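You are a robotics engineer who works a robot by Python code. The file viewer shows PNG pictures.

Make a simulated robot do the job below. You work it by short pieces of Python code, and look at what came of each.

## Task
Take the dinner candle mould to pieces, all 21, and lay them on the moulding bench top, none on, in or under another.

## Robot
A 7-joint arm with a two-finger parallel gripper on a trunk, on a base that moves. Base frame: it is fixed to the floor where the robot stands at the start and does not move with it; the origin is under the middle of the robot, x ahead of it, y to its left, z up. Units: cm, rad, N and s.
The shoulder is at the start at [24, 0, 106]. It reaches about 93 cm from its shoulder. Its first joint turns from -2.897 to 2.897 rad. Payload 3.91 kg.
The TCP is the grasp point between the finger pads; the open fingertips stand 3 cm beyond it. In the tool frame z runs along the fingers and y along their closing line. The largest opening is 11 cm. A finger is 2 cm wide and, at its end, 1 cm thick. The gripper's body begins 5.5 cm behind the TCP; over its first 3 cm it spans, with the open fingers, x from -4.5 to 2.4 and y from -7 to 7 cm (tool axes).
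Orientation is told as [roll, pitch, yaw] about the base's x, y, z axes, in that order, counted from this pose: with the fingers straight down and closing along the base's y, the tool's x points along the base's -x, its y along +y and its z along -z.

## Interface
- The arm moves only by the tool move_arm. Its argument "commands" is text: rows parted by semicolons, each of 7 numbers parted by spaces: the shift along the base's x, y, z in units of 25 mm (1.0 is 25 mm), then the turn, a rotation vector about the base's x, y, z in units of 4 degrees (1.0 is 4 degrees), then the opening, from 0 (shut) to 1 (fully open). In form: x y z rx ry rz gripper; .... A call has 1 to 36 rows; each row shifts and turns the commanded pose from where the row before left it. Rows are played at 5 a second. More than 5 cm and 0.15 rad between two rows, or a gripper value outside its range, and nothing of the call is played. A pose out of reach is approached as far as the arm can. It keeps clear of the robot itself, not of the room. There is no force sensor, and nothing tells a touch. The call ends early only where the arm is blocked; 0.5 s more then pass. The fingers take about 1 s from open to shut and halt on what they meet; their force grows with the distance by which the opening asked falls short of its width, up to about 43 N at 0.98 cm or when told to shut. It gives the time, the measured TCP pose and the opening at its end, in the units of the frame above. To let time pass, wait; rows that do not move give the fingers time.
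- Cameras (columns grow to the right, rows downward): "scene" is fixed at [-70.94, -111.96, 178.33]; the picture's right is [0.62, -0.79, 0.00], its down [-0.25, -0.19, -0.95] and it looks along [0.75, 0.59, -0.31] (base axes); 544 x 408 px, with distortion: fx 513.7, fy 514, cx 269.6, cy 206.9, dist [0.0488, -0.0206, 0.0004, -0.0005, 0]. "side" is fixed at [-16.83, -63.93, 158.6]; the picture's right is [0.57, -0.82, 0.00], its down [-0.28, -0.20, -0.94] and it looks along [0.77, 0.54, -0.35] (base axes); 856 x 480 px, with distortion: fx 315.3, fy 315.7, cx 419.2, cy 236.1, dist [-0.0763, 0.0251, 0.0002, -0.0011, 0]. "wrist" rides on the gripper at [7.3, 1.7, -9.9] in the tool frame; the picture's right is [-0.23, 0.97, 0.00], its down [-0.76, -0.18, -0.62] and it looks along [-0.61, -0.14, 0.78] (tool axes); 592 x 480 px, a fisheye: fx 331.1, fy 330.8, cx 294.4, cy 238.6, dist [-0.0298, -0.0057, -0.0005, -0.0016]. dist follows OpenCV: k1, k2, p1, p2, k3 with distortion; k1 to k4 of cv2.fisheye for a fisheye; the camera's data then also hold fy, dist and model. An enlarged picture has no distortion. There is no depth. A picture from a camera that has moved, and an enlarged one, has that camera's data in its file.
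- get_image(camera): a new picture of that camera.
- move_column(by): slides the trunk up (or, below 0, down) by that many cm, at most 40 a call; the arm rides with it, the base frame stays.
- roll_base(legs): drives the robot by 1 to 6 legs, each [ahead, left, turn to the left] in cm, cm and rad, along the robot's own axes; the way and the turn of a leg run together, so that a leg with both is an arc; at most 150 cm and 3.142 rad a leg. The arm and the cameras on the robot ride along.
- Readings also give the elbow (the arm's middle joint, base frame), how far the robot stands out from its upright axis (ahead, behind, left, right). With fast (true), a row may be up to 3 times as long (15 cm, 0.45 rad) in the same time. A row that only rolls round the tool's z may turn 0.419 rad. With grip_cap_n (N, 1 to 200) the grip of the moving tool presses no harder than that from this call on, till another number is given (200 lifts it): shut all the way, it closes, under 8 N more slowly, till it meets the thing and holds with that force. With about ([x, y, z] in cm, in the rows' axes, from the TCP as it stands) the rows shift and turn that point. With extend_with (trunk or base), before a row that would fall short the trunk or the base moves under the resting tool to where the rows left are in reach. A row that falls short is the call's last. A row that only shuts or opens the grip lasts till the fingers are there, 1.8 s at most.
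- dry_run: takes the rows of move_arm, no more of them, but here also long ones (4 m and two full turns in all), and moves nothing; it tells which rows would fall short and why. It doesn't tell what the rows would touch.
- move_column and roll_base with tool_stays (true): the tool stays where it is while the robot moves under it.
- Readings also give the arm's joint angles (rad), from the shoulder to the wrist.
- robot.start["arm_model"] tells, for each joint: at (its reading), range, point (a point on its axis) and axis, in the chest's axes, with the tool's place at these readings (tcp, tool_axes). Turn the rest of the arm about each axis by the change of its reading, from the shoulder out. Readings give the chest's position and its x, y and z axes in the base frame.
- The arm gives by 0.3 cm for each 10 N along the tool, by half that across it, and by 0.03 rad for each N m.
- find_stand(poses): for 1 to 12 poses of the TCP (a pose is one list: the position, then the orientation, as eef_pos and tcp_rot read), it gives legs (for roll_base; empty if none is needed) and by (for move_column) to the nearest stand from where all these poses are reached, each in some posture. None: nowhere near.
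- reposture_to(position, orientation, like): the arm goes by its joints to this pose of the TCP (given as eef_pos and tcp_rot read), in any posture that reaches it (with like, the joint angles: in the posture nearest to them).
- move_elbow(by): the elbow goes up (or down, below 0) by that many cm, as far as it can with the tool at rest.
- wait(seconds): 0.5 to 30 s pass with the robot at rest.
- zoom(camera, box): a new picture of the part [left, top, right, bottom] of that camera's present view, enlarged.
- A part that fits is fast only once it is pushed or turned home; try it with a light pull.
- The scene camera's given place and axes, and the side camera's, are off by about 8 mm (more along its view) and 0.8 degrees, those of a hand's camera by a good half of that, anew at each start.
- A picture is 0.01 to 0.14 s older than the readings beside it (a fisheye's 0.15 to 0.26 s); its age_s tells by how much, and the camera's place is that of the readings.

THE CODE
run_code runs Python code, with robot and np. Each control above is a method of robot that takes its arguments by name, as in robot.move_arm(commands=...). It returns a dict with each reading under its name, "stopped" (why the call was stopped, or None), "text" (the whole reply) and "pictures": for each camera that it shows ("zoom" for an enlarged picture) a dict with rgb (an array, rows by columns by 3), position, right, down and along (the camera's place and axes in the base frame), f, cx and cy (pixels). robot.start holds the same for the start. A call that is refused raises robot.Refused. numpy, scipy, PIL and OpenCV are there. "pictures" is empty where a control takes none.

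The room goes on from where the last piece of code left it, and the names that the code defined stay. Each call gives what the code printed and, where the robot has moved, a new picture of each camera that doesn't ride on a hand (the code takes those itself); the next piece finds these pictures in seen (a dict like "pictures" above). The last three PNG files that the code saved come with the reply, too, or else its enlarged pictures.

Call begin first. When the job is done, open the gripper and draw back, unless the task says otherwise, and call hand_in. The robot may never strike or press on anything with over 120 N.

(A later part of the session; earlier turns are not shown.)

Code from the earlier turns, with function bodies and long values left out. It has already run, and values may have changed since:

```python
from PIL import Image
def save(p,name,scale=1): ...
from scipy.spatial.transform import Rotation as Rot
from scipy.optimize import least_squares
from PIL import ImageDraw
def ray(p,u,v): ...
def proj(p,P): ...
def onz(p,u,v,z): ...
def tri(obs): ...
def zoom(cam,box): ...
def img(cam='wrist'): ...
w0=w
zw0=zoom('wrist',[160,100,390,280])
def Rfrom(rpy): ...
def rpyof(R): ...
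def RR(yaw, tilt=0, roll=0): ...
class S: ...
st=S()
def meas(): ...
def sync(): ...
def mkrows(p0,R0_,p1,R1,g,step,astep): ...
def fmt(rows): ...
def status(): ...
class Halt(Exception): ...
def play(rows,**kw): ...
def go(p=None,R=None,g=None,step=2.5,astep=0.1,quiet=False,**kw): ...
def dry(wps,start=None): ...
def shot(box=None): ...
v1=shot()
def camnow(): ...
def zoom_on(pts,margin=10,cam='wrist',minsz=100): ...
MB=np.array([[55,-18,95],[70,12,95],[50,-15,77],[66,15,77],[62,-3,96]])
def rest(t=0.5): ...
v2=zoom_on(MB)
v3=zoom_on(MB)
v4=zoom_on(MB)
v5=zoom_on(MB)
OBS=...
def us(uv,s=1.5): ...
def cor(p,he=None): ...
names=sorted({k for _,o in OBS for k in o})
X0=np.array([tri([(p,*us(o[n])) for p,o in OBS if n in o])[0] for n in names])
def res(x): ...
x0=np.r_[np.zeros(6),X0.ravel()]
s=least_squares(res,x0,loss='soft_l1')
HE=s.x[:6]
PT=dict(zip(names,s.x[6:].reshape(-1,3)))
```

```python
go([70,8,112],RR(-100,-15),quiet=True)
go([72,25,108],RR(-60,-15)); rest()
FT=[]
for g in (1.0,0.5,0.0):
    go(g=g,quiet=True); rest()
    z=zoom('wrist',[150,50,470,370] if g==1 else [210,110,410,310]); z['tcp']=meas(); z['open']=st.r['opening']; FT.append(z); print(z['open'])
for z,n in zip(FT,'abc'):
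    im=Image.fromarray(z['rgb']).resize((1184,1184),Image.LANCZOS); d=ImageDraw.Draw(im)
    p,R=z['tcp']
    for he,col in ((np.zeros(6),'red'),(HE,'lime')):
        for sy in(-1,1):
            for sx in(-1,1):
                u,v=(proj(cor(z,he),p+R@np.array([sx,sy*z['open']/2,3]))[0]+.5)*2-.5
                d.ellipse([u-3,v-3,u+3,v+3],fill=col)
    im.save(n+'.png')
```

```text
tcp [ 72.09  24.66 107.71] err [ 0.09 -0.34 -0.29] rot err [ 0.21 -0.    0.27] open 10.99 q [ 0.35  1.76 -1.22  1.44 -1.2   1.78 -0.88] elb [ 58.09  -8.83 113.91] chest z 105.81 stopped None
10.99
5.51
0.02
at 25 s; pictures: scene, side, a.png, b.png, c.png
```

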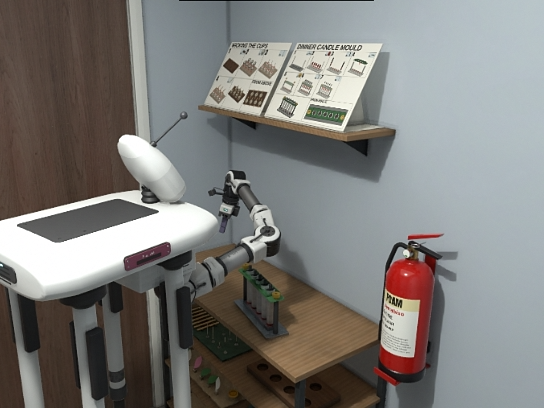

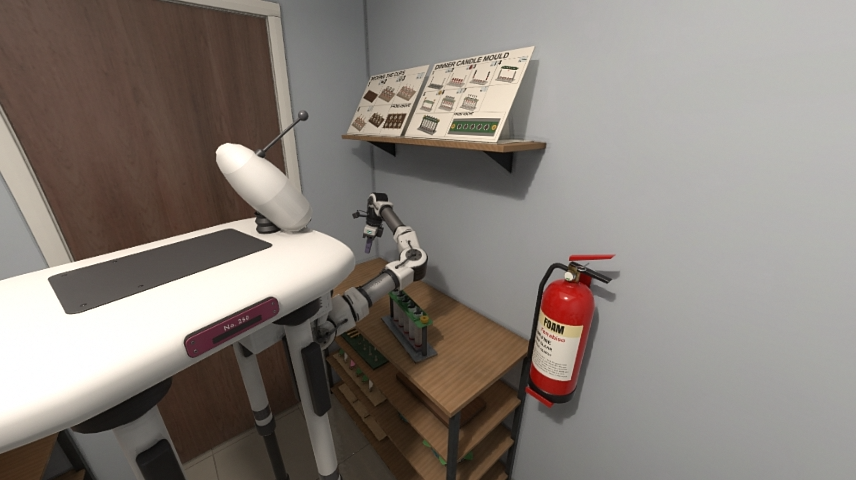

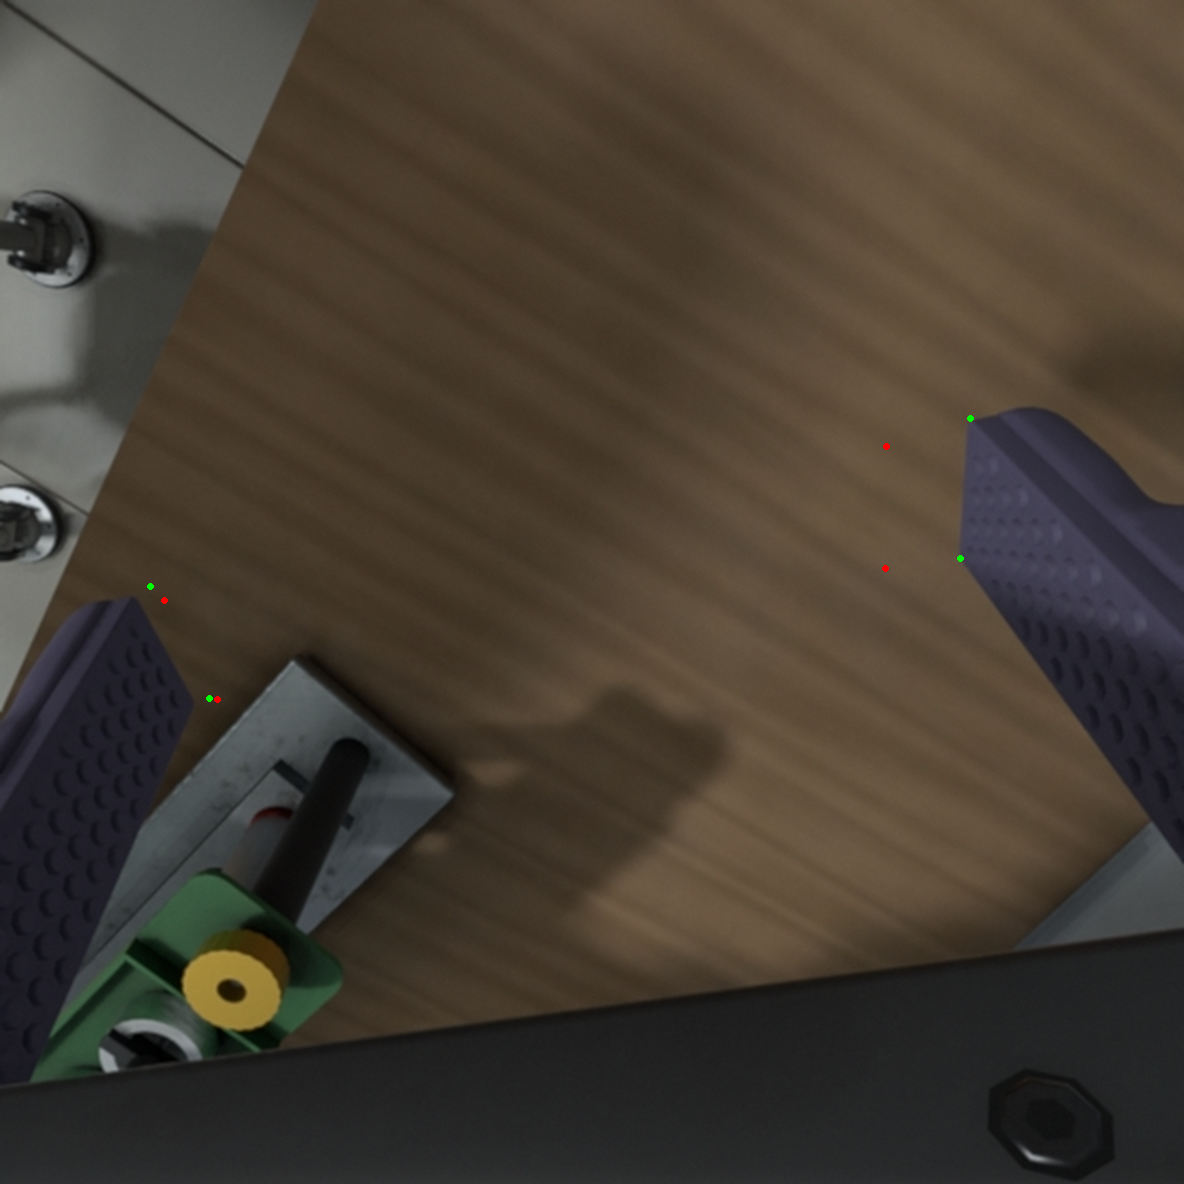

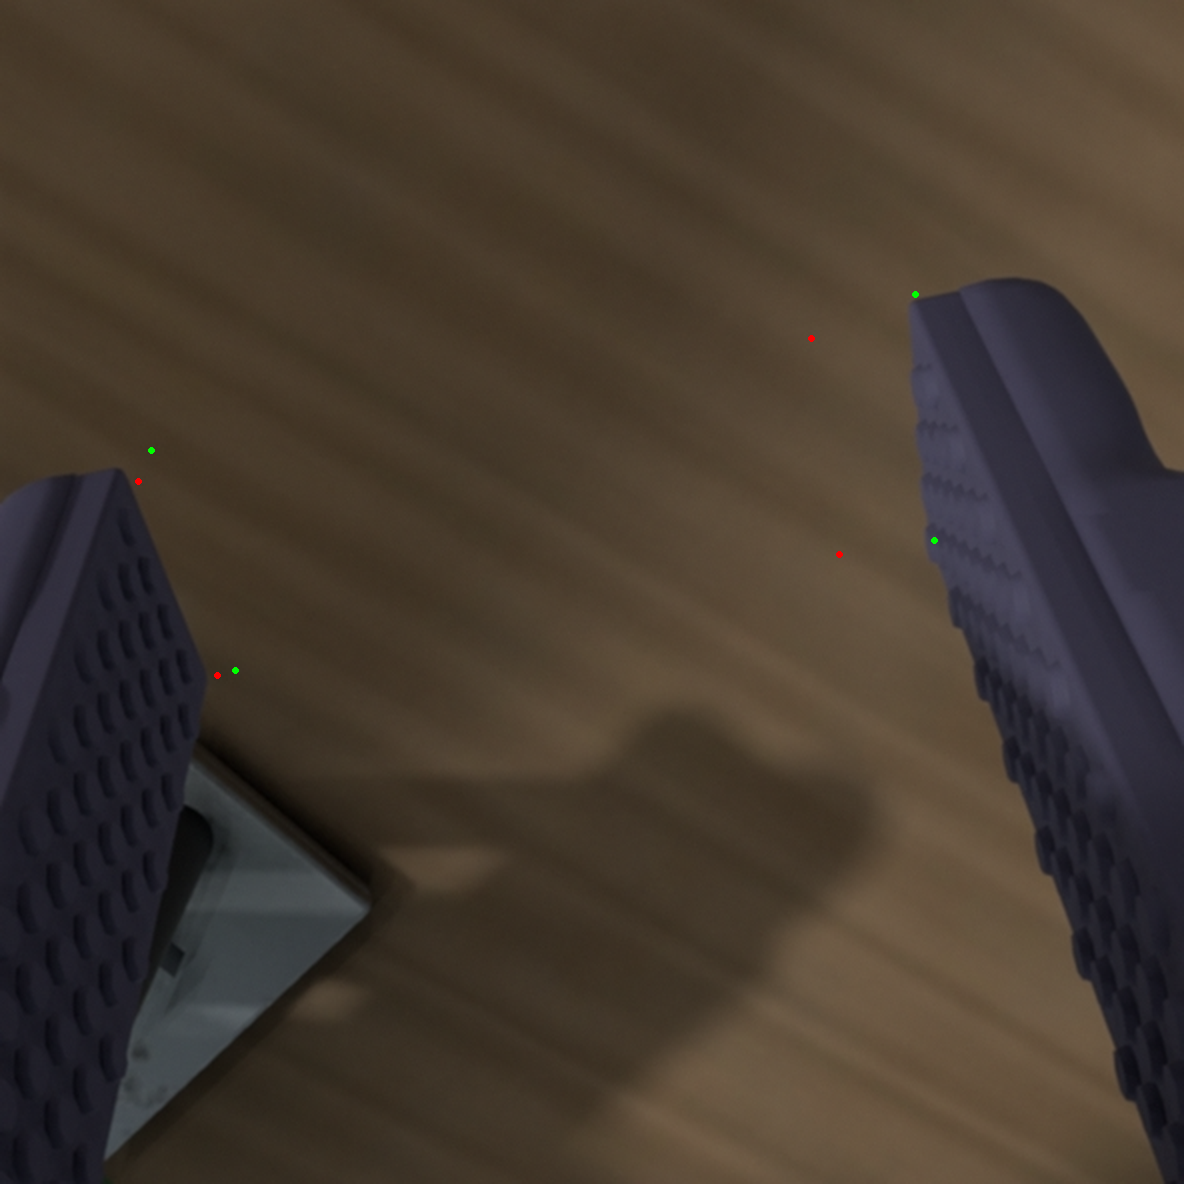

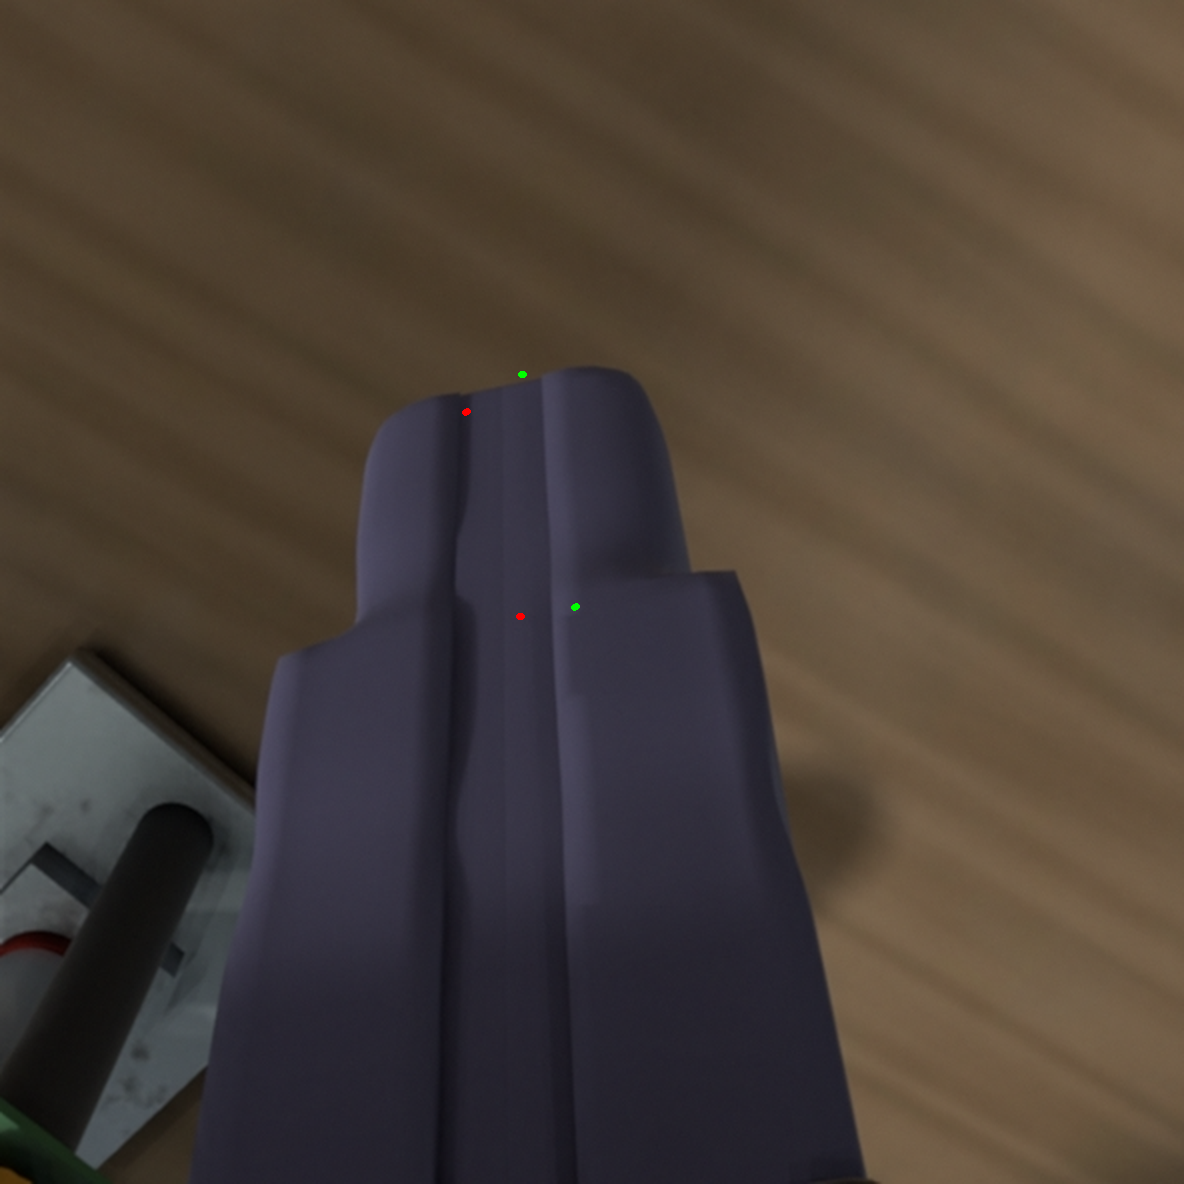

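```python
FO=[(FT[0],[((1,1),(970,418)),((-1,1),(960,558)),((1,-1),(134,597)),((-1,-1),(194,702))]),
    (FT[1],[((1,1),(910,300)),((1,-1),(121,468)),((-1,-1),(207,683))]),
    (FT[2],[((1,1),(501,386))])]
OBS2=OBS+[(FT[0],dict(nB=(231*.75,990*.75),FB=(298*.75,658*.75),kB=(274*.75,767*.75)))]
def nz(p,e):
    q=dict(p); D=Rot.from_rotvec(e[3:]).as_matrix(); t=p['tcp'][0]
    q['position']=t+e[:3]+D@(np.array(p['position'])-t)
    for k in('right','down','along'): q[k]=D@np.array(p[k])
    return q
nv=len(OBS2); nn=len(names)
def res2(x,parts=False):
    he=x[:6]; hw,tz,ex=x[6:9]; X=x[9:9+3*nn].reshape(-1,3); E=x[9+3*nn:].reshape(-1,6); out=[];o2=[]
    for (p,o),e in zip(OBS2,E):
        q=nz(cor(p,he),e); ks=list(o); uv=proj(q,X[[names.index(k) for k in ks]])
        out.append(((uv-np.array([us(o[k]) for k in ks]))/0.7).ravel())
    for z,l in FO:
        p,R=z['tcp']; q=cor(z,he)
        for (sx,sy),uv in l:
            o2.append((proj(q,p+R@np.array([sx*hw,sy*(z['open']/2+ex*(z['open']>1)),tz]))[0]-us(uv,2))/1.0)
    pr=[he[:3]/1.0,he[3:]/0.012,[(hw-1)/.05,(tz-3)/.05,ex/.05],(E[:,:3]/0.05).ravel(),(E[:,3:]/0.003).ravel()]
    if parts: return np.concatenate(out),np.concatenate(o2)
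    return np.concatenate(out+o2+pr)
x0=np.r_[HE,1,3,0,np.array([PT[n] for n in names]).ravel(),np.zeros(6*nv)]
s=least_squares(res2,x0,loss='soft_l1'); a,b=res2(s.x,True); print(a.std(),b, 'he',s.x[:3],np.degrees(s.x[3:6]),s.x[6:9])
E=s.x[9+3*nn:].reshape(-1,6); print(np.c_[E[:,:3],np.degrees(E[:,3:])])
cov=np.linalg.inv(s.jac.T@s.jac); print('sd',np.sqrt(np.diag(cov))[:12])
HE=s.x[:6]; PT=dict(zip(names,s.x[9:9+3*nn].reshape(-1,3)))
for n in names: print(n,PT[n])
```

```text
0.8791815427594554 [-0.31  0.67  0.46 -0.09 -0.15 -0.03  0.25  1.92 -0.36 -0.12 -0.4  -0.27  0.18 -0.48  1.26 -0.  ] he [-0.91 -0.45  1.39] [ 0.15  0.23 -0.01] [0.98 2.99 0.08]
[[ 0.01 -0.    0.01  0.16 -0.08 -0.08]
 [-0.   -0.01 -0.03 -0.07  0.09  0.04]
 [-0.03  0.01  0.01  0.01  0.08  0.06]
 [-0.04 -0.03  0.02  0.05 -0.08 -0.  ]
 [ 0.05  0.03 -0.08 -0.02 -0.1  -0.07]
 [ 0.01  0.01  0.05 -0.05 -0.09 -0.03]
 [ 0.01 -0.01 -0.   -0.13  0.02  0.13]]
sd [0.05 0.03 0.08 0.   0.   0.   0.01 0.05 0.02 0.1  0.14 0.26]
FA [ 51.25 -14.23  81.32]
FB [64.28 12.49 80.93]
kA [ 55.04 -11.83  82.38]
kB [64.69  7.85 82.12]
nA [ 56.03 -14.79  96.39]
nB [67.54  8.98 96.4 ]
p1 [ 57.95 -10.87  97.74]
p2 [59.86 -6.89 97.72]
p3 [61.79 -2.9  97.71]
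p4 [63.67  1.05 97.74]
p5 [65.57  5.   97.78]
tBA [ 59.57 -13.99  95.27]
tBB [69.08  5.8  95.21]
tFA [ 54.63 -11.62  95.15]
tFB [64.08  8.18 95.23]
at 25 s; pictures: none, as the robot has not moved
```

```python
C=(PT['nA']+PT['nB'])/2; C[2]=0
U=PT['nB']-PT['nA']; U[2]=0; U/=np.linalg.norm(U); W=np.array([U[1],-U[0],0]); Z=np.array([0,0,1.])
YAW=np.degrees(np.arctan2(W[1],W[0])); print(C,U,W,YAW)
def M(u,w,z): return C+u*U+w*W+z*Z
def toM(P): P=np.array(P)-C; return np.array([P@U,P@W,P[2]])
for n in names: print(n,toM(PT[n]))
print('corner FR',tri([(cor(w0),93,108),(cor(v1),*us((94,211)))]))
print('corner BR',tri([(cor(v3),*us((195,764))),(cor(v2),*us((178,884))),(cor(v4),*us((406,822)))]))
print('corner BR',tri([(cor(v3),*us((195,764))),(cor(v2),*us((178,884)))]))
print('corner FR',tri([(cor(w0),93,108),(cor(v1),*us((94,211))),(cor(v4),*us((406,822)))]))
for uv in [(93,108),(583,149),(300,98),(165,285),(495,289),(118,225)]:
    print(uv,onz(cor(w0),*uv,80))
for uv in [(233,370),(679,394)]: print(toM(onz(cor(v5),*us(uv),81.1)))
```

```text
[61.79 -2.91  0.  ] [0.44 0.9  0.  ] [ 0.9  -0.44  0.  ] -25.81941493606691
FA [-14.78  -4.56  81.32]
FB [14.94 -4.45 80.93]
kA [-10.97  -2.18  82.38]
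kB [10.95 -2.07 82.12]
nA [-13.2    0.    96.39]
nB [13.2  0.  96.4]
p1 [-8.83  0.02 97.74]
p2 [-4.42  0.   97.72]
p3 [ 0.01 -0.   97.71]
p4 [ 4.38 -0.03 97.74]
p5 [ 8.76 -0.04 97.78]
tBA [-10.94   2.83  95.27]
tBB [11.02  2.78 95.21]
tFA [-10.96  -2.64  95.15]
tFB [10.98 -2.76 95.23]
corner FR (array([ 41.31, -33.36,  79.77]), [0.12, 0.12])
corner BR (array([ 57.27,  -9.68, 104.48]), [3.83, 5.03, 1.43])
corner BR (array([ 84.36, -45.59,  79.67]), [0.18, 0.18])
corner FR (array([ 41.34, -33.54,  79.7 ]), [0.22, 0.04, 0.2])
(93, 108) [ 41.25 -33.06  80.  ]
(583, 149) [68.35 66.35 80.  ]
(300, 98) [51.5   3.21 80.  ]
(165, 285) [ 86.21 -38.36  80.  ]
(495, 289) [108.76  45.73  80.  ]
(118, 225) [ 66.8  -40.89  80.  ]
[14.89  4.43 81.1 ]
[-14.85   4.61  81.1 ]
at 25 s; pictures: none, as the robot has not moved
```

```python
BO=np.array([41.3,-33.4,0]); BA=np.array([27.1,99.8,0]); BA/=np.linalg.norm(BA); BB=np.array([BA[1],-BA[0],0]); BYAW=np.degrees(np.arctan2(BB[1],BB[0])); ZB=79.9
def B(a,b,z): return BO+a*BA+b*BB+z*Z
def toB(P): P=np.array(P)-BO; return np.array([P@BA,P@BB,P[2]])
go(M(24,2,104),RR(YAW-90,0),g=1,quiet=True)
dry([(M(22,0,98),RR(YAW-90,35))])
go(M(22,0,98),RR(YAW-90,35)); rest()
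v6=zoom_on([M(13,-3,93),M(13,3,93),M(13,0,98),M(-13,0,98),M(9,0,99)]); save(v6,'a.png',2)
save(v6['full'],'b.png',1.5)
```

```text
every row is in reach
tcp [71.37 16.68 97.9 ] err [ 0.   -0.22 -0.1 ] rot err [ 0.07  0.17 -0.11] open 10.93 q [ 0.2   1.97 -1.83  1.39 -1.13  2.01 -0.02] elb [ 57.29  -3.29 119.44] chest z 105.95 stopped None
at 30 s; pictures: scene, side, a.png, b.png
```

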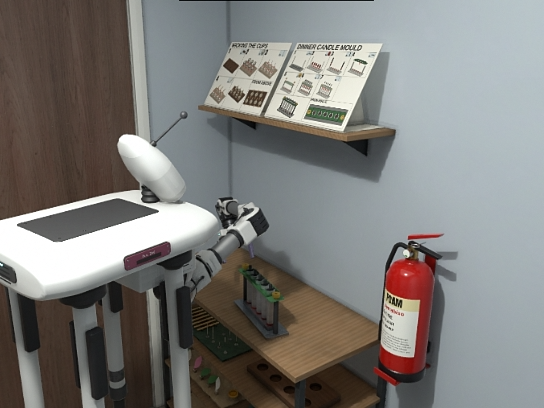

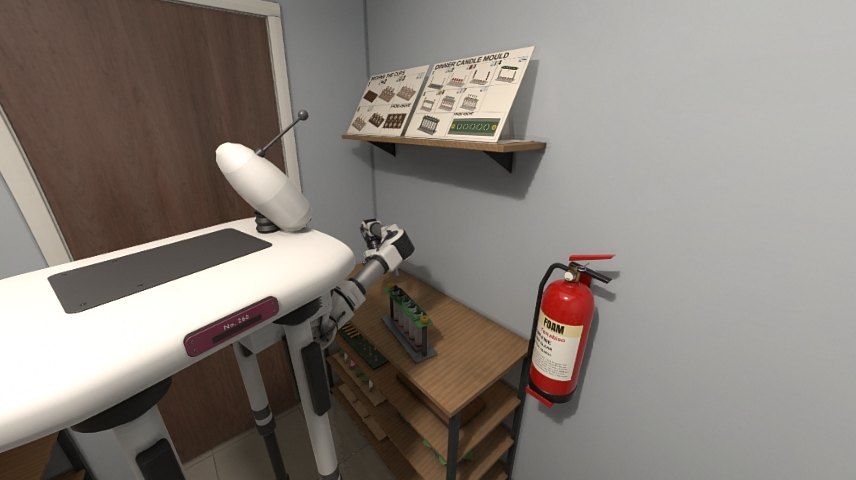

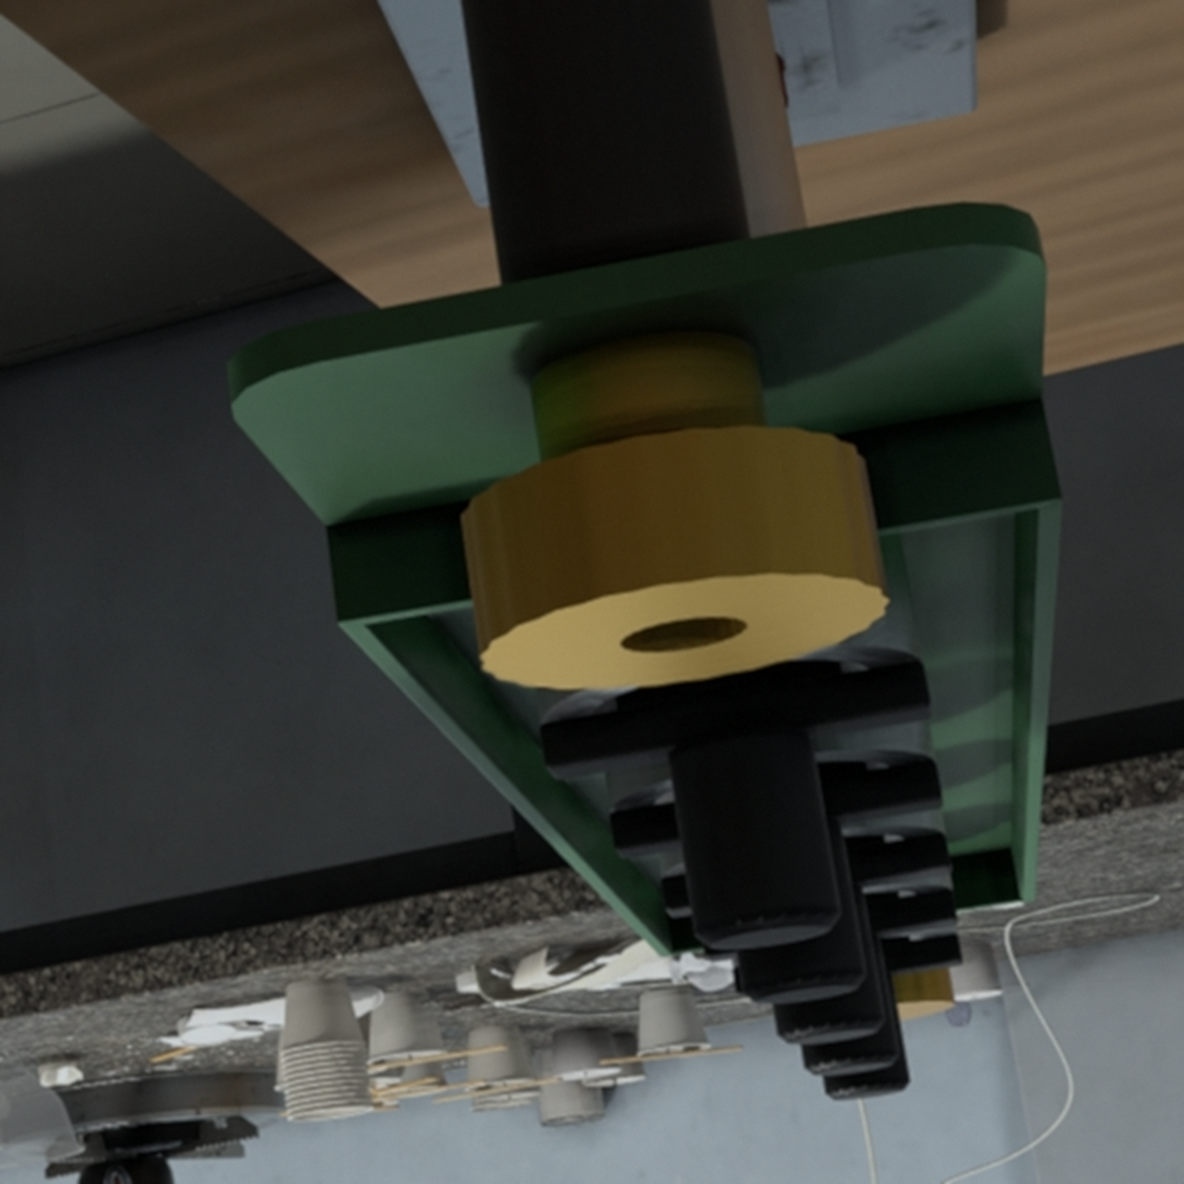

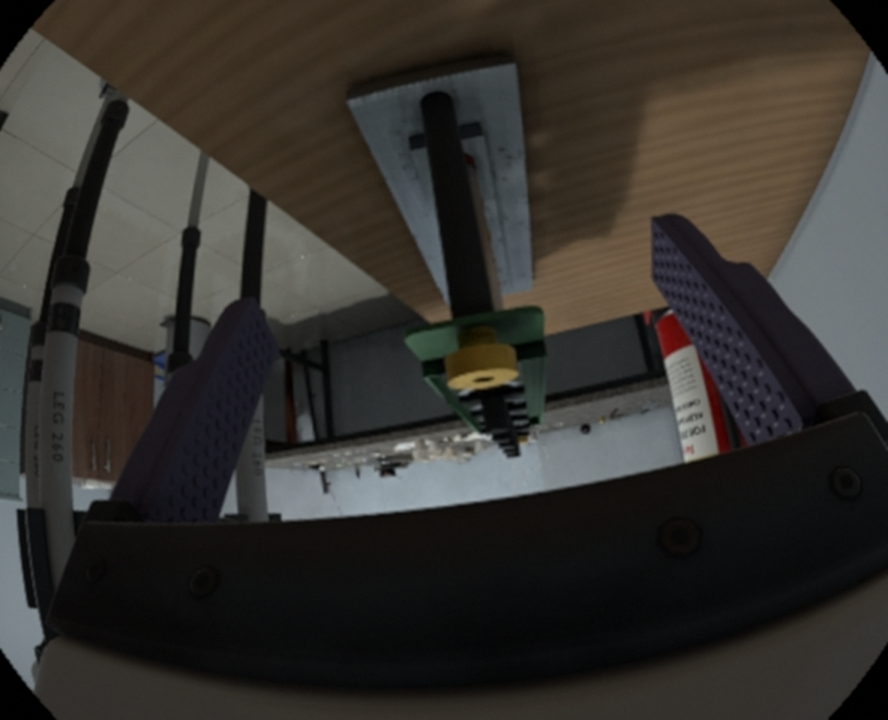

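```python
def onplane(p,uv,P0,n):
    o,d=ray(p,*uv); return o+d*((P0-o)@n)/(d@n)
q=cor(v6)
def mu(uv,u): return toM(onplane(q,us(uv,2),M(u,0,0),U))
for n,uv,u in [('nut hole',(684,634),13.2),('nut top L',(481,662),13.2),('nut top R',(888,601),13.2),('nut low L',(461,520),13.2),('nut low R',(866,458),13.2),('neck L',(533,385),13.2),('neck R',(757,355),13.2),
 ('rim top L',(339,623),11),('rim top R',(1060,499),11),('rim bot L',(328,525),11),('rim bot R',(1042,398),11),('rim inner L',(364,627),10.8),
 ('bar top L',(547,770),8.8),('bar top R',(930,710),8.8),('bar bot L',(541,728),8.8),('bar bot R',(922,665),8.8),('knob top L',(694,936),8.8),('knob top R',(840,918),8.8),('knob bot L',(670,752),8.8),('knob bot R',(809,735),8.8),
 ('plate top',(600,313),15.1),('plate bot',(600,268),15.1),('sleeve L',(499,285),13.2),('sleeve R',(749,236),13.2)]:
    print(n,mu(uv,u))
q=cor(v6['full'])
for n,uv,u in [('base top L',(347,101),14.85),('base top R',(517,62),14.85),('base bot',(430,68),14.85),('base top',(430,80),14.85),('block top L',(410,150),11),('block bot L',(410,136),11)]:
    print(n,toM(onplane(q,us(uv),M(u,0,0),U)))
q=cor(v4)
for uv in [(443,360),(529,362),(486,311),(486,409),(457,372),(517,345)]: print(toM(onz(q,*us(uv),95.9)))
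```

```text
nut hole [13.2  -0.13 96.5 ]
nut top L [13.2  -1.53 96.46]
nut top R [13.2   1.24 96.51]
nut low L [13.2  -1.53 95.44]
nut low R [13.2   1.27 95.51]
neck L [13.2  -0.9  94.56]
neck R [13.2   0.66 94.64]
rim top L [11.  -2.9 95.4]
rim top R [11.    2.62 95.41]
rim bot L [11.   -2.9  94.61]
rim bot R [11.    2.64 94.61]
rim inner L [10.8  -2.75 95.41]
bar top L [ 8.8  -1.74 96.34]
bar top R [ 8.8   1.43 96.36]
bar bot L [ 8.8  -1.74 95.98]
bar bot R [ 8.8   1.43 95.99]
knob top L [ 8.8  -0.75 97.88]
knob top R [ 8.8   0.43 97.92]
knob bot L [ 8.8  -0.71 96.36]
knob bot R [ 8.8   0.43 96.41]
plate top [15.1  -0.21 94.85]
plate bot [15.1  -0.16 94.55]
sleeve L [13.2  -1.04 93.78]
sleeve R [13.2   0.74 93.77]
base top L [14.85 -4.57 81.11]
base top R [14.85  4.42 81.  ]
base bot [14.85 -0.02 80.13]
base top [14.85 -0.13 81.15]
block top L [11.   -2.23 82.33]
block bot L [11.   -2.13 81.23]
[ 8.78 -1.57 95.9 ]
[ 8.88  1.61 95.9 ]
[10.41 -0.09 95.9 ]
[ 7.19  0.15 95.9 ]
[ 8.41 -1.03 95.9 ]
[ 9.41  1.11 95.9 ]
at 30 s; pictures: none, as the robot has not moved
```

```python
AM=robot.start['arm_model']
def fk(q,r=None):
    r=st.r if r is None else r
    pts=np.array(AM['point']+[AM['tcp']],float); ax=np.array(AM['axis'],float); ax/=np.linalg.norm(ax,axis=1)[:,None]; T=np.array(AM['tool_axes'],float).T
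    for i in range(7):
        D=Rot.from_rotvec(ax[i]*(q[i]-AM['at'][i])).as_matrix()
        pts[i+1:]=(pts[i+1:]-pts[i])@D.T+pts[i]; ax[i+1:]=ax[i+1:]@D.T; T=D@T
    A=np.array(r['chest axes'],float).T; c=np.array(r['chest position'],float)
    return pts@A.T+c,A@T
print(fk(st.r['joint angles'])[0],meas()[0])
go(M(24,0,110),RR(YAW-90,20),quiet=True)
go([62,14,112],RR(YAW,10))
st.r=robot.roll_base(legs=[[-8,12,0]]); print(st.r['text']); sync()
```

```text
[[ 24.05   0.1  115.96]
 [ 24.05   0.1  105.96]
 [ 33.8   -1.84 110.18]
 [ 57.57  -3.11 119.18]
 [ 65.63   5.83 118.77]
 [ 76.48  27.39 114.71]
 [ 74.72  23.8  108.97]
 [ 71.34  16.88  97.88]] [71.35 16.71 97.92]
tcp [ 62.05  14.01 111.99] err [ 0.05  0.01 -0.01] rot err [-0.04  0.05  0.26] open 10.93 q [ 0.68  1.96 -1.09  1.95 -1.19  1.88 -1.3 ] elb [ 51.7  -18.08 121.05] chest z 106.0 stopped None
clock: 37.1
eef_pos: [54.04, 25.83, 111.98]
tcp_rot: [-0.003, -0.173, -0.447]
opening: 10.93
joint angles: [0.681, 1.957, -1.093, 1.953, -1.19, 1.88, -1.3]
elbow: [43.53, -6.22, 121.05]
trunk travel left (down, up): [-57.6, 10.7]
robot x, y, heading: [-7.79, 12.0, -0.003]
stands out: [66.1, 34.0, 34.0, 34.0]
chest position: [5.95, 11.74, 106.01]
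chest axes: [[1.0, 0.0013, -0.0003], [-0.0013, 1.0, 0.0005], [0.0003, -0.0005, 1.0]]
at 37 s; pictures: scene, side
```

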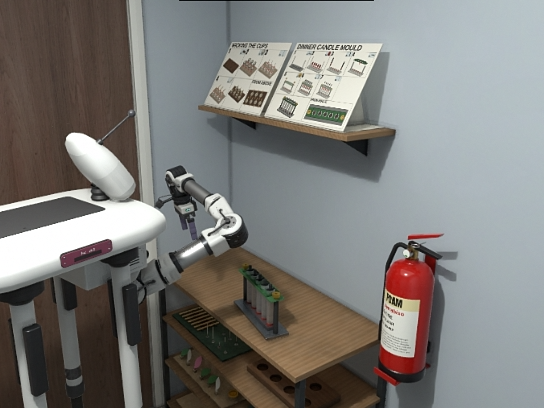

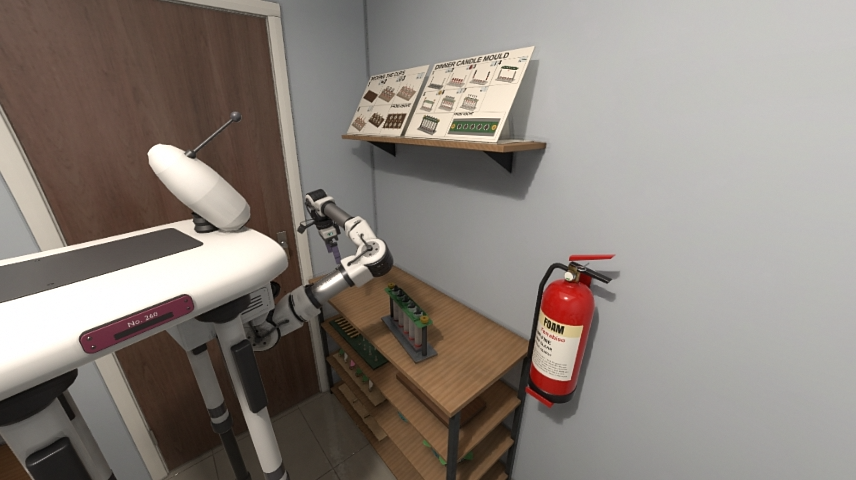

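```python
GP=np.array([0,0,2.35])
def T(P,R,G=GP): return np.array(P,float)-R@G
def Rz(a): return Rot.from_euler('z',a,degrees=True).as_matrix()
def Rs(s,th=60,y0=None,y1=None):
    y0=YAW if y0 is None else y0; y1=BYAW if y1 is None else y1
    return RR(y0+(y1-y0)*s,th+(90-2*th)*s)@Rz(180*s)
Rg=Rs(0); Rr=Rs(1); dt=Rg.T@-Z; print(dt,Rr@dt,BB)
def plan_pin(u,a,b):
    k=M(u,0,97.25)
    w=[(T(k-6*W+4*Z,Rg),Rg),(T(k,Rg),Rg),(T(k+18*Z,Rg),Rg),(T(B(68,14,112),Rg),Rg)]
    for s in (.25,.5,.75,1): w.append((T(B(68,14,112-12*s),Rs(s)),Rs(s)))
    w+=[(T(B(a,b,92),Rr),Rr),(T(B(a,b,81.6),Rr),Rr)]
    return w
for u,a,b in [(8.8,64,24),(-8.8,90,24),(0,90,6),(0,58,6)]:
    dry(plan_pin(u,a,b))
```

```text
[0.87 0.   0.5 ] [ 0.97 -0.26 -0.  ] [ 0.97 -0.26  0.  ]
every row is in reach
would fall short: row 1, 2 (row 1: joint 4 at its end (1 is at the shoulder); short by 11.2 cm and 0.279 rad; another posture of the arm reaches the last pose; with extend_with the robot looks for a place from which the rows are in reach)
would fall short: row 1, 2 (row 1: joint 4 at its end (1 is at the shoulder); short by 5.7 cm and 0.175 rad; another posture of the arm reaches the last pose; with extend_with the robot looks for a place from which the rows are in reach)
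would fall short: row 1, 2 (row 1: joint 4 at its end (1 is at the shoulder); short by 5.7 cm and 0.175 rad; another posture of the arm reaches the last pose; with extend_with the robot looks for a place from which the rows are in reach)
at 37 s; pictures: scene, side
```

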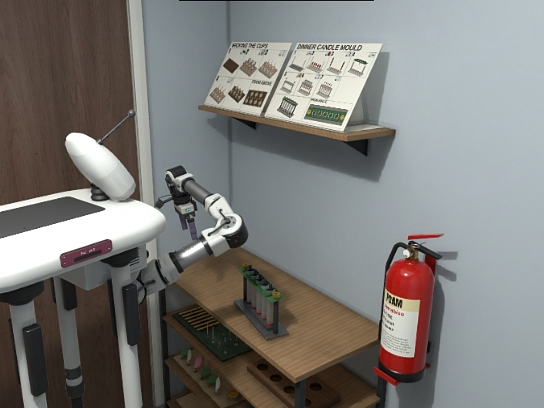

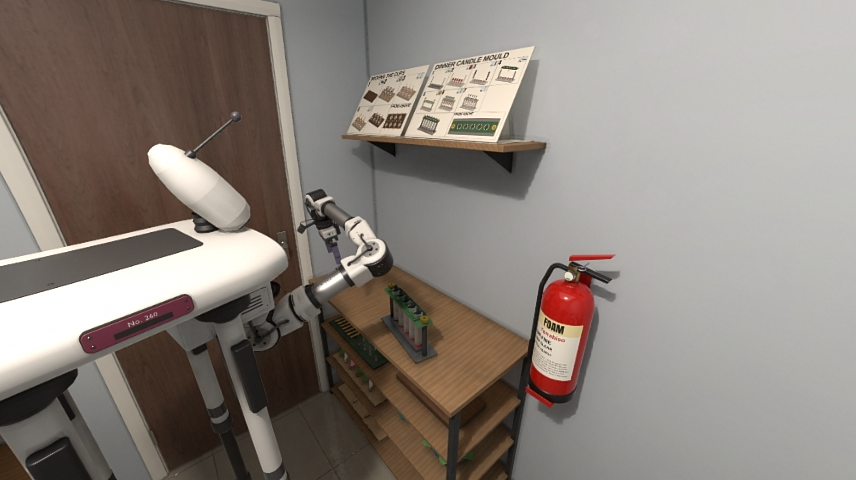

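```python
TH=50
def Rs(s,th=None,y0=None,y1=None):
    th=TH if th is None else th
    y0=YAW if y0 is None else y0; y1=BYAW if y1 is None else y1
    return RR(y0+(y1-y0)*s,th+(90-2*th)*s)@Rz(180*s)
Rg=Rs(0); Rr=Rs(1); dt=Rg.T@-Z; print(dt,Rr@dt,BB)
def plan_pin(u,a,b):
    k=M(u,0,97.35)
    w=[(T(k+6*Z,Rg),Rg),(T(k,Rg),Rg),(T(k+18*Z,Rg),Rg),(T(B(68,14,112),Rg),Rg)]
    for s in (.25,.5,.75,1): w.append((T(B(68,14,112-12*s),Rs(s)),Rs(s)))
    w+=[(T(B(a,b,92),Rr),Rr),(T(B(a,b,81.6),Rr),Rr)]
    return w
for u,a,b in [(8.8,64,24),(-8.8,88,24),(0,94,6),(-4.4,58,6)]:
    dry(plan_pin(u,a,b))
```

```text
[0.77 0.   0.64] [ 0.97 -0.26  0.  ] [ 0.97 -0.26  0.  ]
every row is in reach
every row is in reach
every row is in reach
every row is in reach
at 37 s; pictures: scene, side
```

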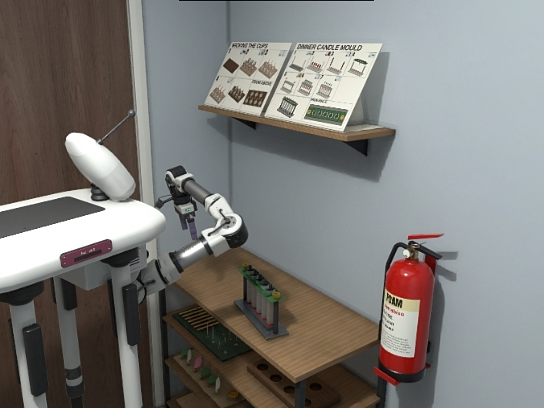

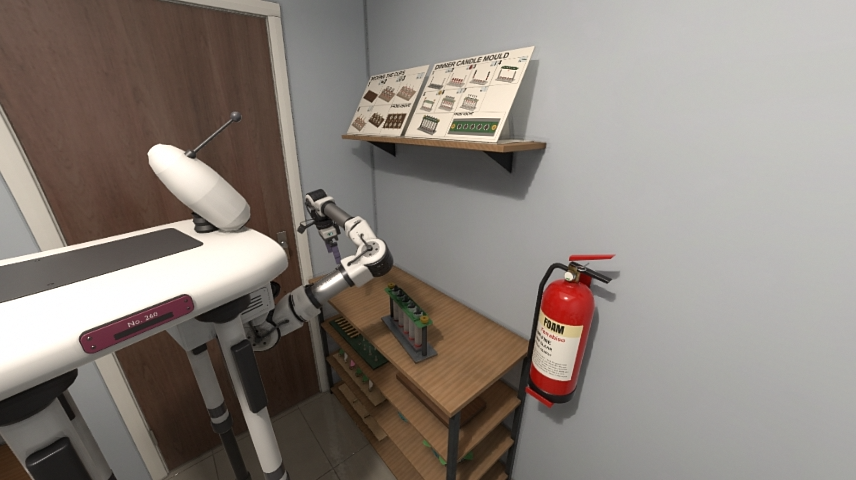

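```python
def circ(c,r,n=Z,N=24):
    n=np.array(n,float); a=np.cross(n,[1,0,0.1]); a/=np.linalg.norm(a); b=np.cross(n,a)
    t=np.linspace(0,2*np.pi,N,endpoint=False); return np.array(c)+r*(np.outer(np.cos(t),a)+np.outer(np.sin(t),b))
def show(p,name,sets=(),s=1.5,rad=1.5):
    im=Image.fromarray(p['rgb']); im=im.resize((int(im.width*s),int(im.height*s)),Image.LANCZOS); d=ImageDraw.Draw(im)
    q=cor(p) if 'tcp' in p else p
    for pts,col in sets:
        for u,v in (proj(q,pts)+.5)*s-.5: d.ellipse([u-rad,v-rad,u+rad,v+rad],fill=col)
    im.save(name)
def zoom_at(P,half=3.0,cam='wrist'):
    c=img(cam); c['tcp']=meas(); q=cor(c) if cam=='wrist' else c
    uv=proj(q,P)[0]; h=max(half/np.linalg.norm(np.array(P)-q['position'])*c['f'],50 if cam=='wrist' else 30)
    H,W_=c['rgb'].shape[:2]
    z=zoom(cam,[max(0,uv[0]-h),max(0,uv[1]-h),min(W_,uv[0]+h),min(H,uv[1]+h)])
    if cam=='wrist': z['tcp']=meas()
    else: c.pop('tcp')
    z['full']=c; return z
def settle():
    rest(); p,R=meas(); return p-st.p
k=M(8.8,0,97.35)
go(T(k+8*Z,Rg),Rg,g=2.6/11)
go(T(k+2.5*Z,Rg),step=1.5); print(settle())
z=zoom_at(k+Z,5)
show(z,'a.png',[(circ(M(u,0,97.8),.6),'red') for u in (4.4,8.8)]+[(circ(M(u,0,95.9),1.6),'yellow') for u in (4.4,8.8)]+[(circ(M(13.2,0,96.4),1.4),'cyan')])
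```

```text
tcp [ 64.02   5.98 106.76] err [ 0.02  0.18 -0.1 ] rot err [0.11 0.05 0.3 ] open 2.65 q [ 1.19  1.84 -1.26  2.27 -2.04  1.62 -1.59] elb [ 32.03 -18.57 116.79] chest z 106.0 stopped None
tcp [ 64.02   5.8  101.12] err [ 0.02  0.   -0.24] rot err [-0.2   0.01  0.33] open 2.65 q [ 1.18  1.8  -1.4   2.33 -2.16  1.58 -1.52] elb [ 32.49 -18.8  114.69] chest z 106.0 stopped None
[ 0.01  0.02 -0.21]
at 41 s; pictures: scene, side, a.png
```

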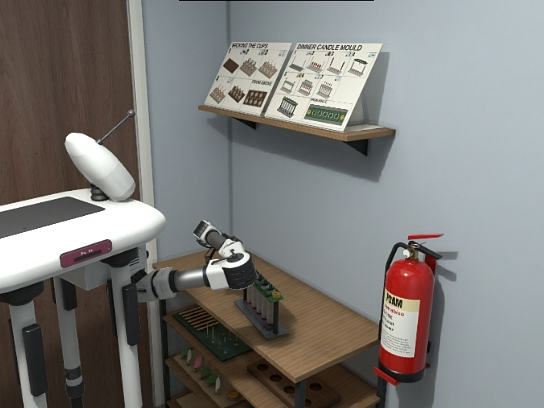

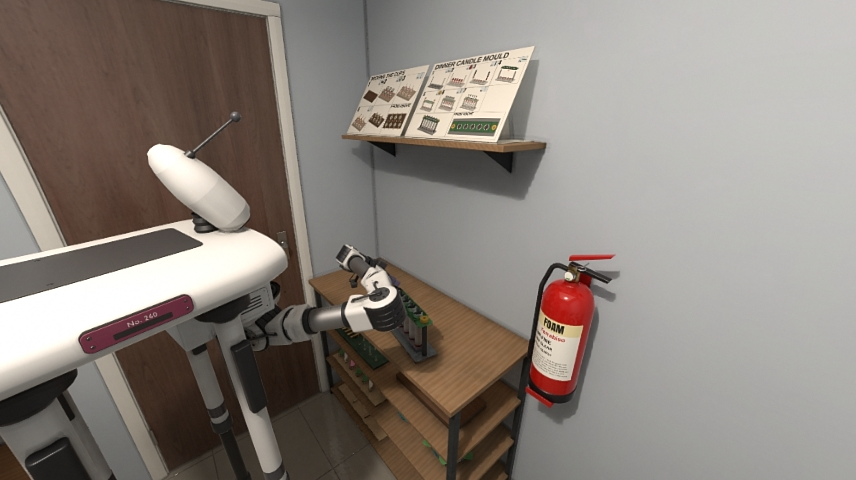

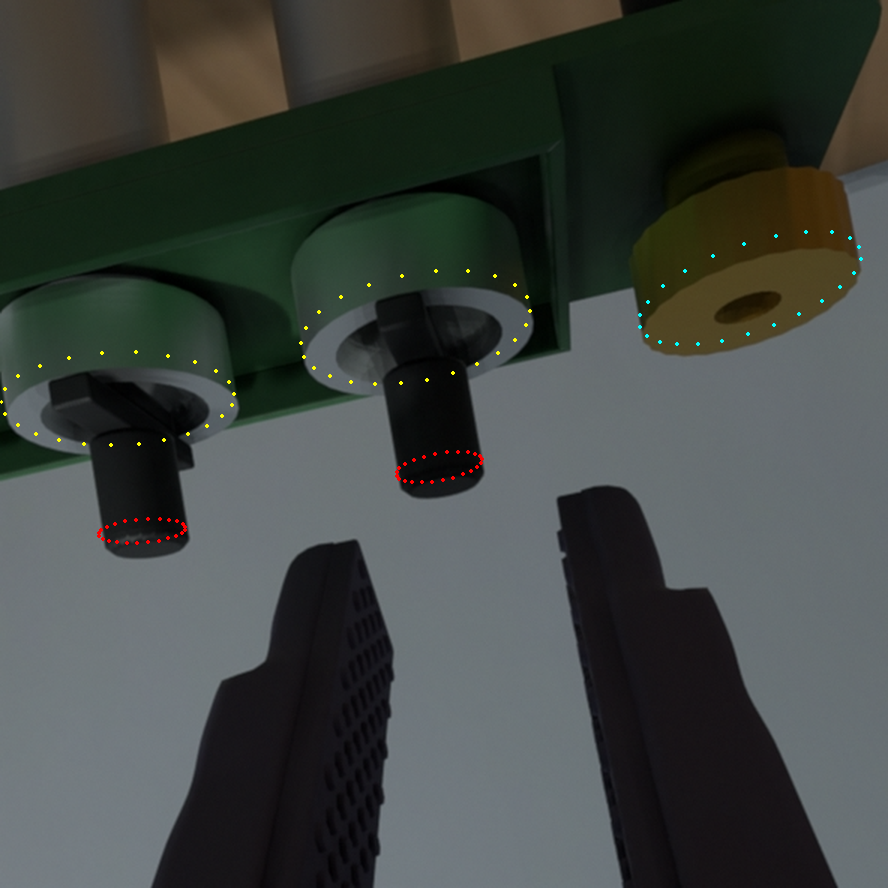

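```python
v7=z
OBS2=OBS+[(FT[0],dict(nB=(231*.75,990*.75),FB=(298*.75,658*.75),kB=(274*.75,767*.75))),
 (v6,{k_:(a*.75,b*.75) for k_,(a,b) in dict(nB=(684,634),tFB=(339,623),tBB=(1060,499),p5=(767,932),tFA=(670,953),tBA=(1034,901)).items()}),
 (v6['full'],dict(FB=(347,101),kB=(410,150))),
 (v7,dict(nB=(747,307),p5=(441,484),p4=(146,546),tBB=(570,350)))]
def refit():
    global HE,PT,nv
    nv=len(OBS2)
    x0=np.r_[HE,1,3,0,np.array([PT[n] for n in names]).ravel(),np.zeros(6*nv)]
    s=least_squares(res2,x0,loss='soft_l1'); a,b=res2(s.x,True); print(a.std(),b.std(), 'he',s.x[:3],np.degrees(s.x[3:6]),s.x[6:9])
    E=s.x[9+3*nn:].reshape(-1,6); print(np.c_[E[:,:3],np.degrees(E[:,3:])])
    HE=s.x[:6]; PT=dict(zip(names,s.x[9:9+3*nn].reshape(-1,3)))
    for n in names: print(n,toM(PT[n]))
refit()
```

```text
0.8514650203477455 0.6837407354832007 he [-0.84 -0.45  1.3 ] [ 0.1   0.08 -0.01] [0.98 2.95 0.1 ]
[[ 0.01  0.   -0.    0.13 -0.05 -0.05]
 [-0.01 -0.01 -0.02 -0.04  0.12  0.08]
 [-0.01  0.01  0.06  0.    0.02  0.06]
 [-0.09 -0.03  0.04  0.16 -0.05 -0.  ]
 [ 0.02  0.09 -0.05  0.08 -0.04 -0.04]
 [ 0.    0.02  0.07 -0.03 -0.04 -0.02]
 [-0.   -0.01 -0.01 -0.17  0.09  0.06]
 [ 0.05 -0.02 -0.02 -0.01  0.    0.11]
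 [ 0.02 -0.01  0.   -0.05 -0.07  0.06]
 [-0.02  0.   -0.04  0.11 -0.09 -0.03]]
FA [-14.71  -4.56  81.53]
FB [14.94 -4.49 81.22]
kA [-10.9   -2.2   82.61]
kB [10.97 -2.11 82.37]
nA [-13.15  -0.05  96.58]
nB [13.21 -0.05 96.55]
p1 [-8.79 -0.03 97.93]
p2 [-4.39 -0.04 97.91]
p3 [ 0.03 -0.05 97.9 ]
p4 [ 4.41 -0.09 97.98]
p5 [ 8.79 -0.08 98.  ]
tBA [-10.9    2.76  95.43]
tBB [11.01  2.72 95.46]
tFA [-10.91  -2.68  95.36]
tFB [10.99 -2.83 95.45]
at 41 s; pictures: none, as the robot has not moved
```

```python
C=C-0.05*W+0.02*U; ZB=80.15
def fine(p,R=None,tol=0.09,n=2,step=1.5):
    p=np.array(p,float); go(p,R,step=step,quiet=True)
    for i in range(n):
        rest(); e=p-meas()[0]
        if np.linalg.norm(e)<tol: break
        go(st.p+np.clip(e,-.5,.5),quiet=True)
    print('fine err',meas()[0]-p)
def grip(cap=20):
    go(g=0,quiet=True,grip_cap_n=cap); rest(); print('opening',st.r['opening']); return st.r['opening']
k=M(8.8,0,97.55)
fine(T(k+0.15*Z,Rg)); fine(T(k,Rg))
z=zoom_at(k,4); show(z,'a.png',[(circ(M(8.8,0,97.95),.6),'red')])
grip(20)
go(st.p+1.5*Z,step=0.5); rest()
z=zoom_at(k,5); show(z,'b.png')
```

```text
fine err [0.04 0.25 0.08]
fine err [ 0.05 -0.04 -0.03]
opening 1.02
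tcp [ 63.81   5.84 100.45] err [-0.08  0.15 -0.17] rot err [-0.19 -0.06  0.32] open 1.02 q [ 1.18  1.78 -1.42  2.34 -2.19  1.58 -1.51] elb [ 32.6  -19.03 114.15] chest z 106.15 stopped None
at 50 s; pictures: scene, side, a.png, b.png
```

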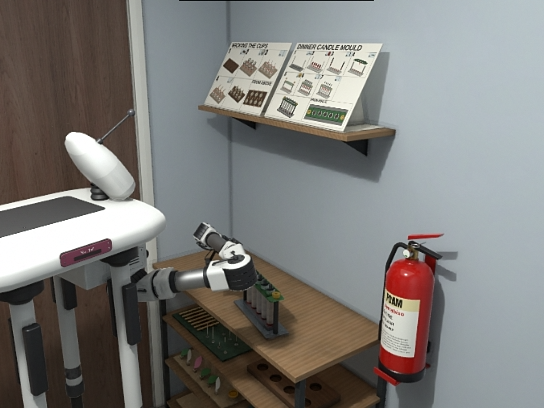

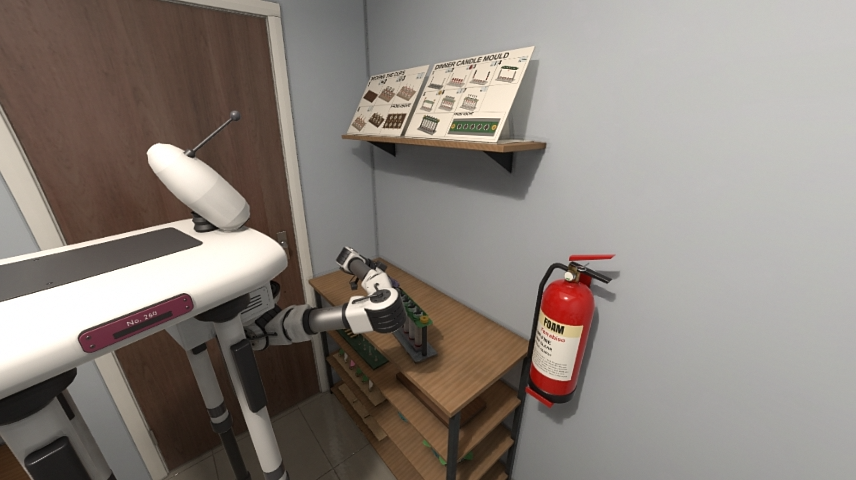

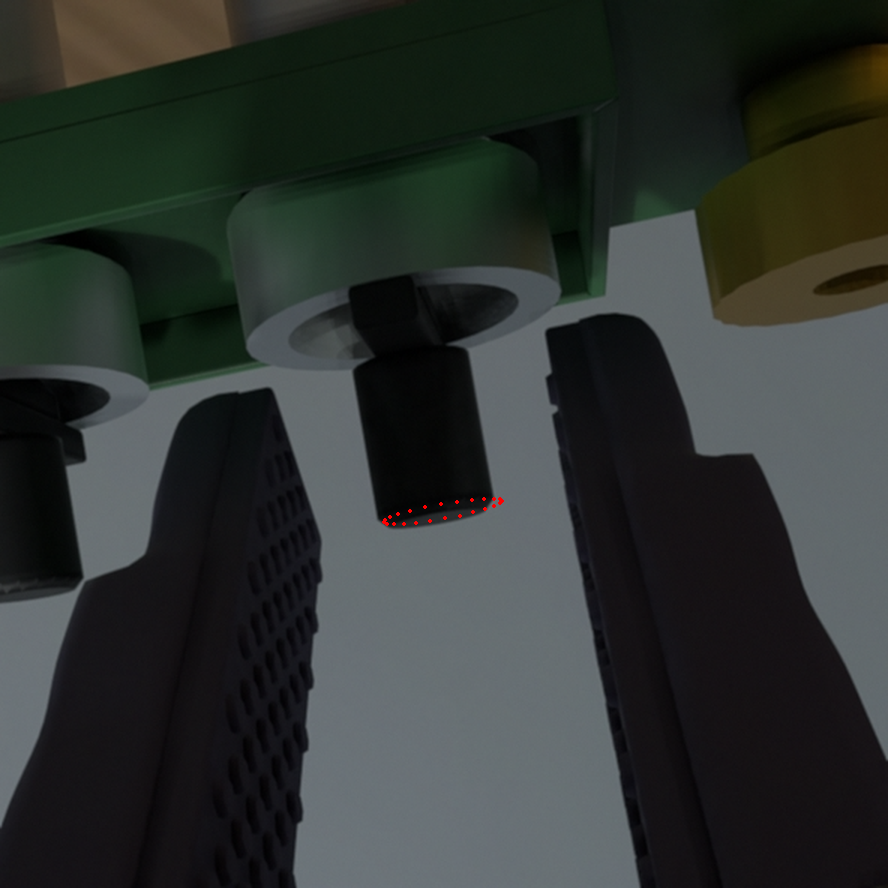

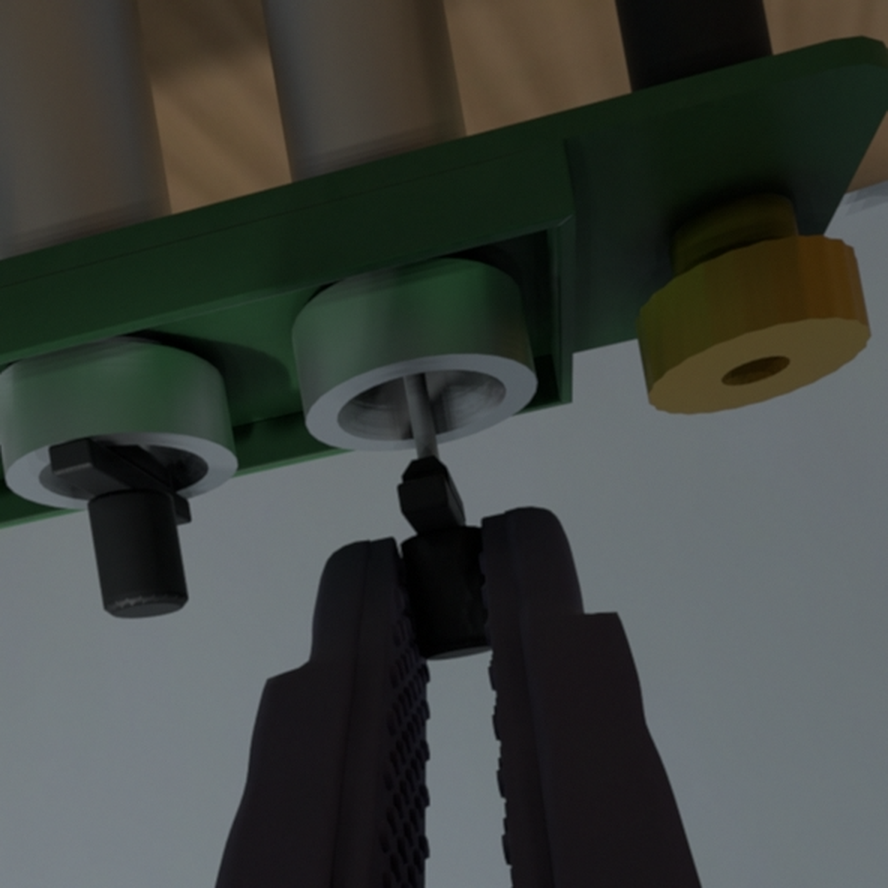

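```python
go(st.p+17*Z,step=1.2); rest()
c=shot(); 
def gp(): p,R=meas(); return p+R@GP
show(c,'a.png',[([gp()-i*Z for i in range(0,19,2)],'red')])
z=zoom_at(gp()-14*Z,5); show(z,'b.png',[([gp()-i*Z for i in range(10,19,1)],'red')])
print(gp())
z=zoom_at(gp()-9*Z,16,'side'); save(z,'c.png')
```

```text
tcp [ 63.88   5.85 117.46] err [-0.01  0.16 -0.16] rot err [-0.07  0.01  0.35] open 1.04 q [ 1.18  1.96 -1.05  2.11 -1.84  1.69 -1.75] elb [ 31.39 -17.05 121.35] chest z 106.12 stopped None
[ 65.51   5.07 115.93]
at 54 s; pictures: scene, side, a.png, b.png, c.png
```

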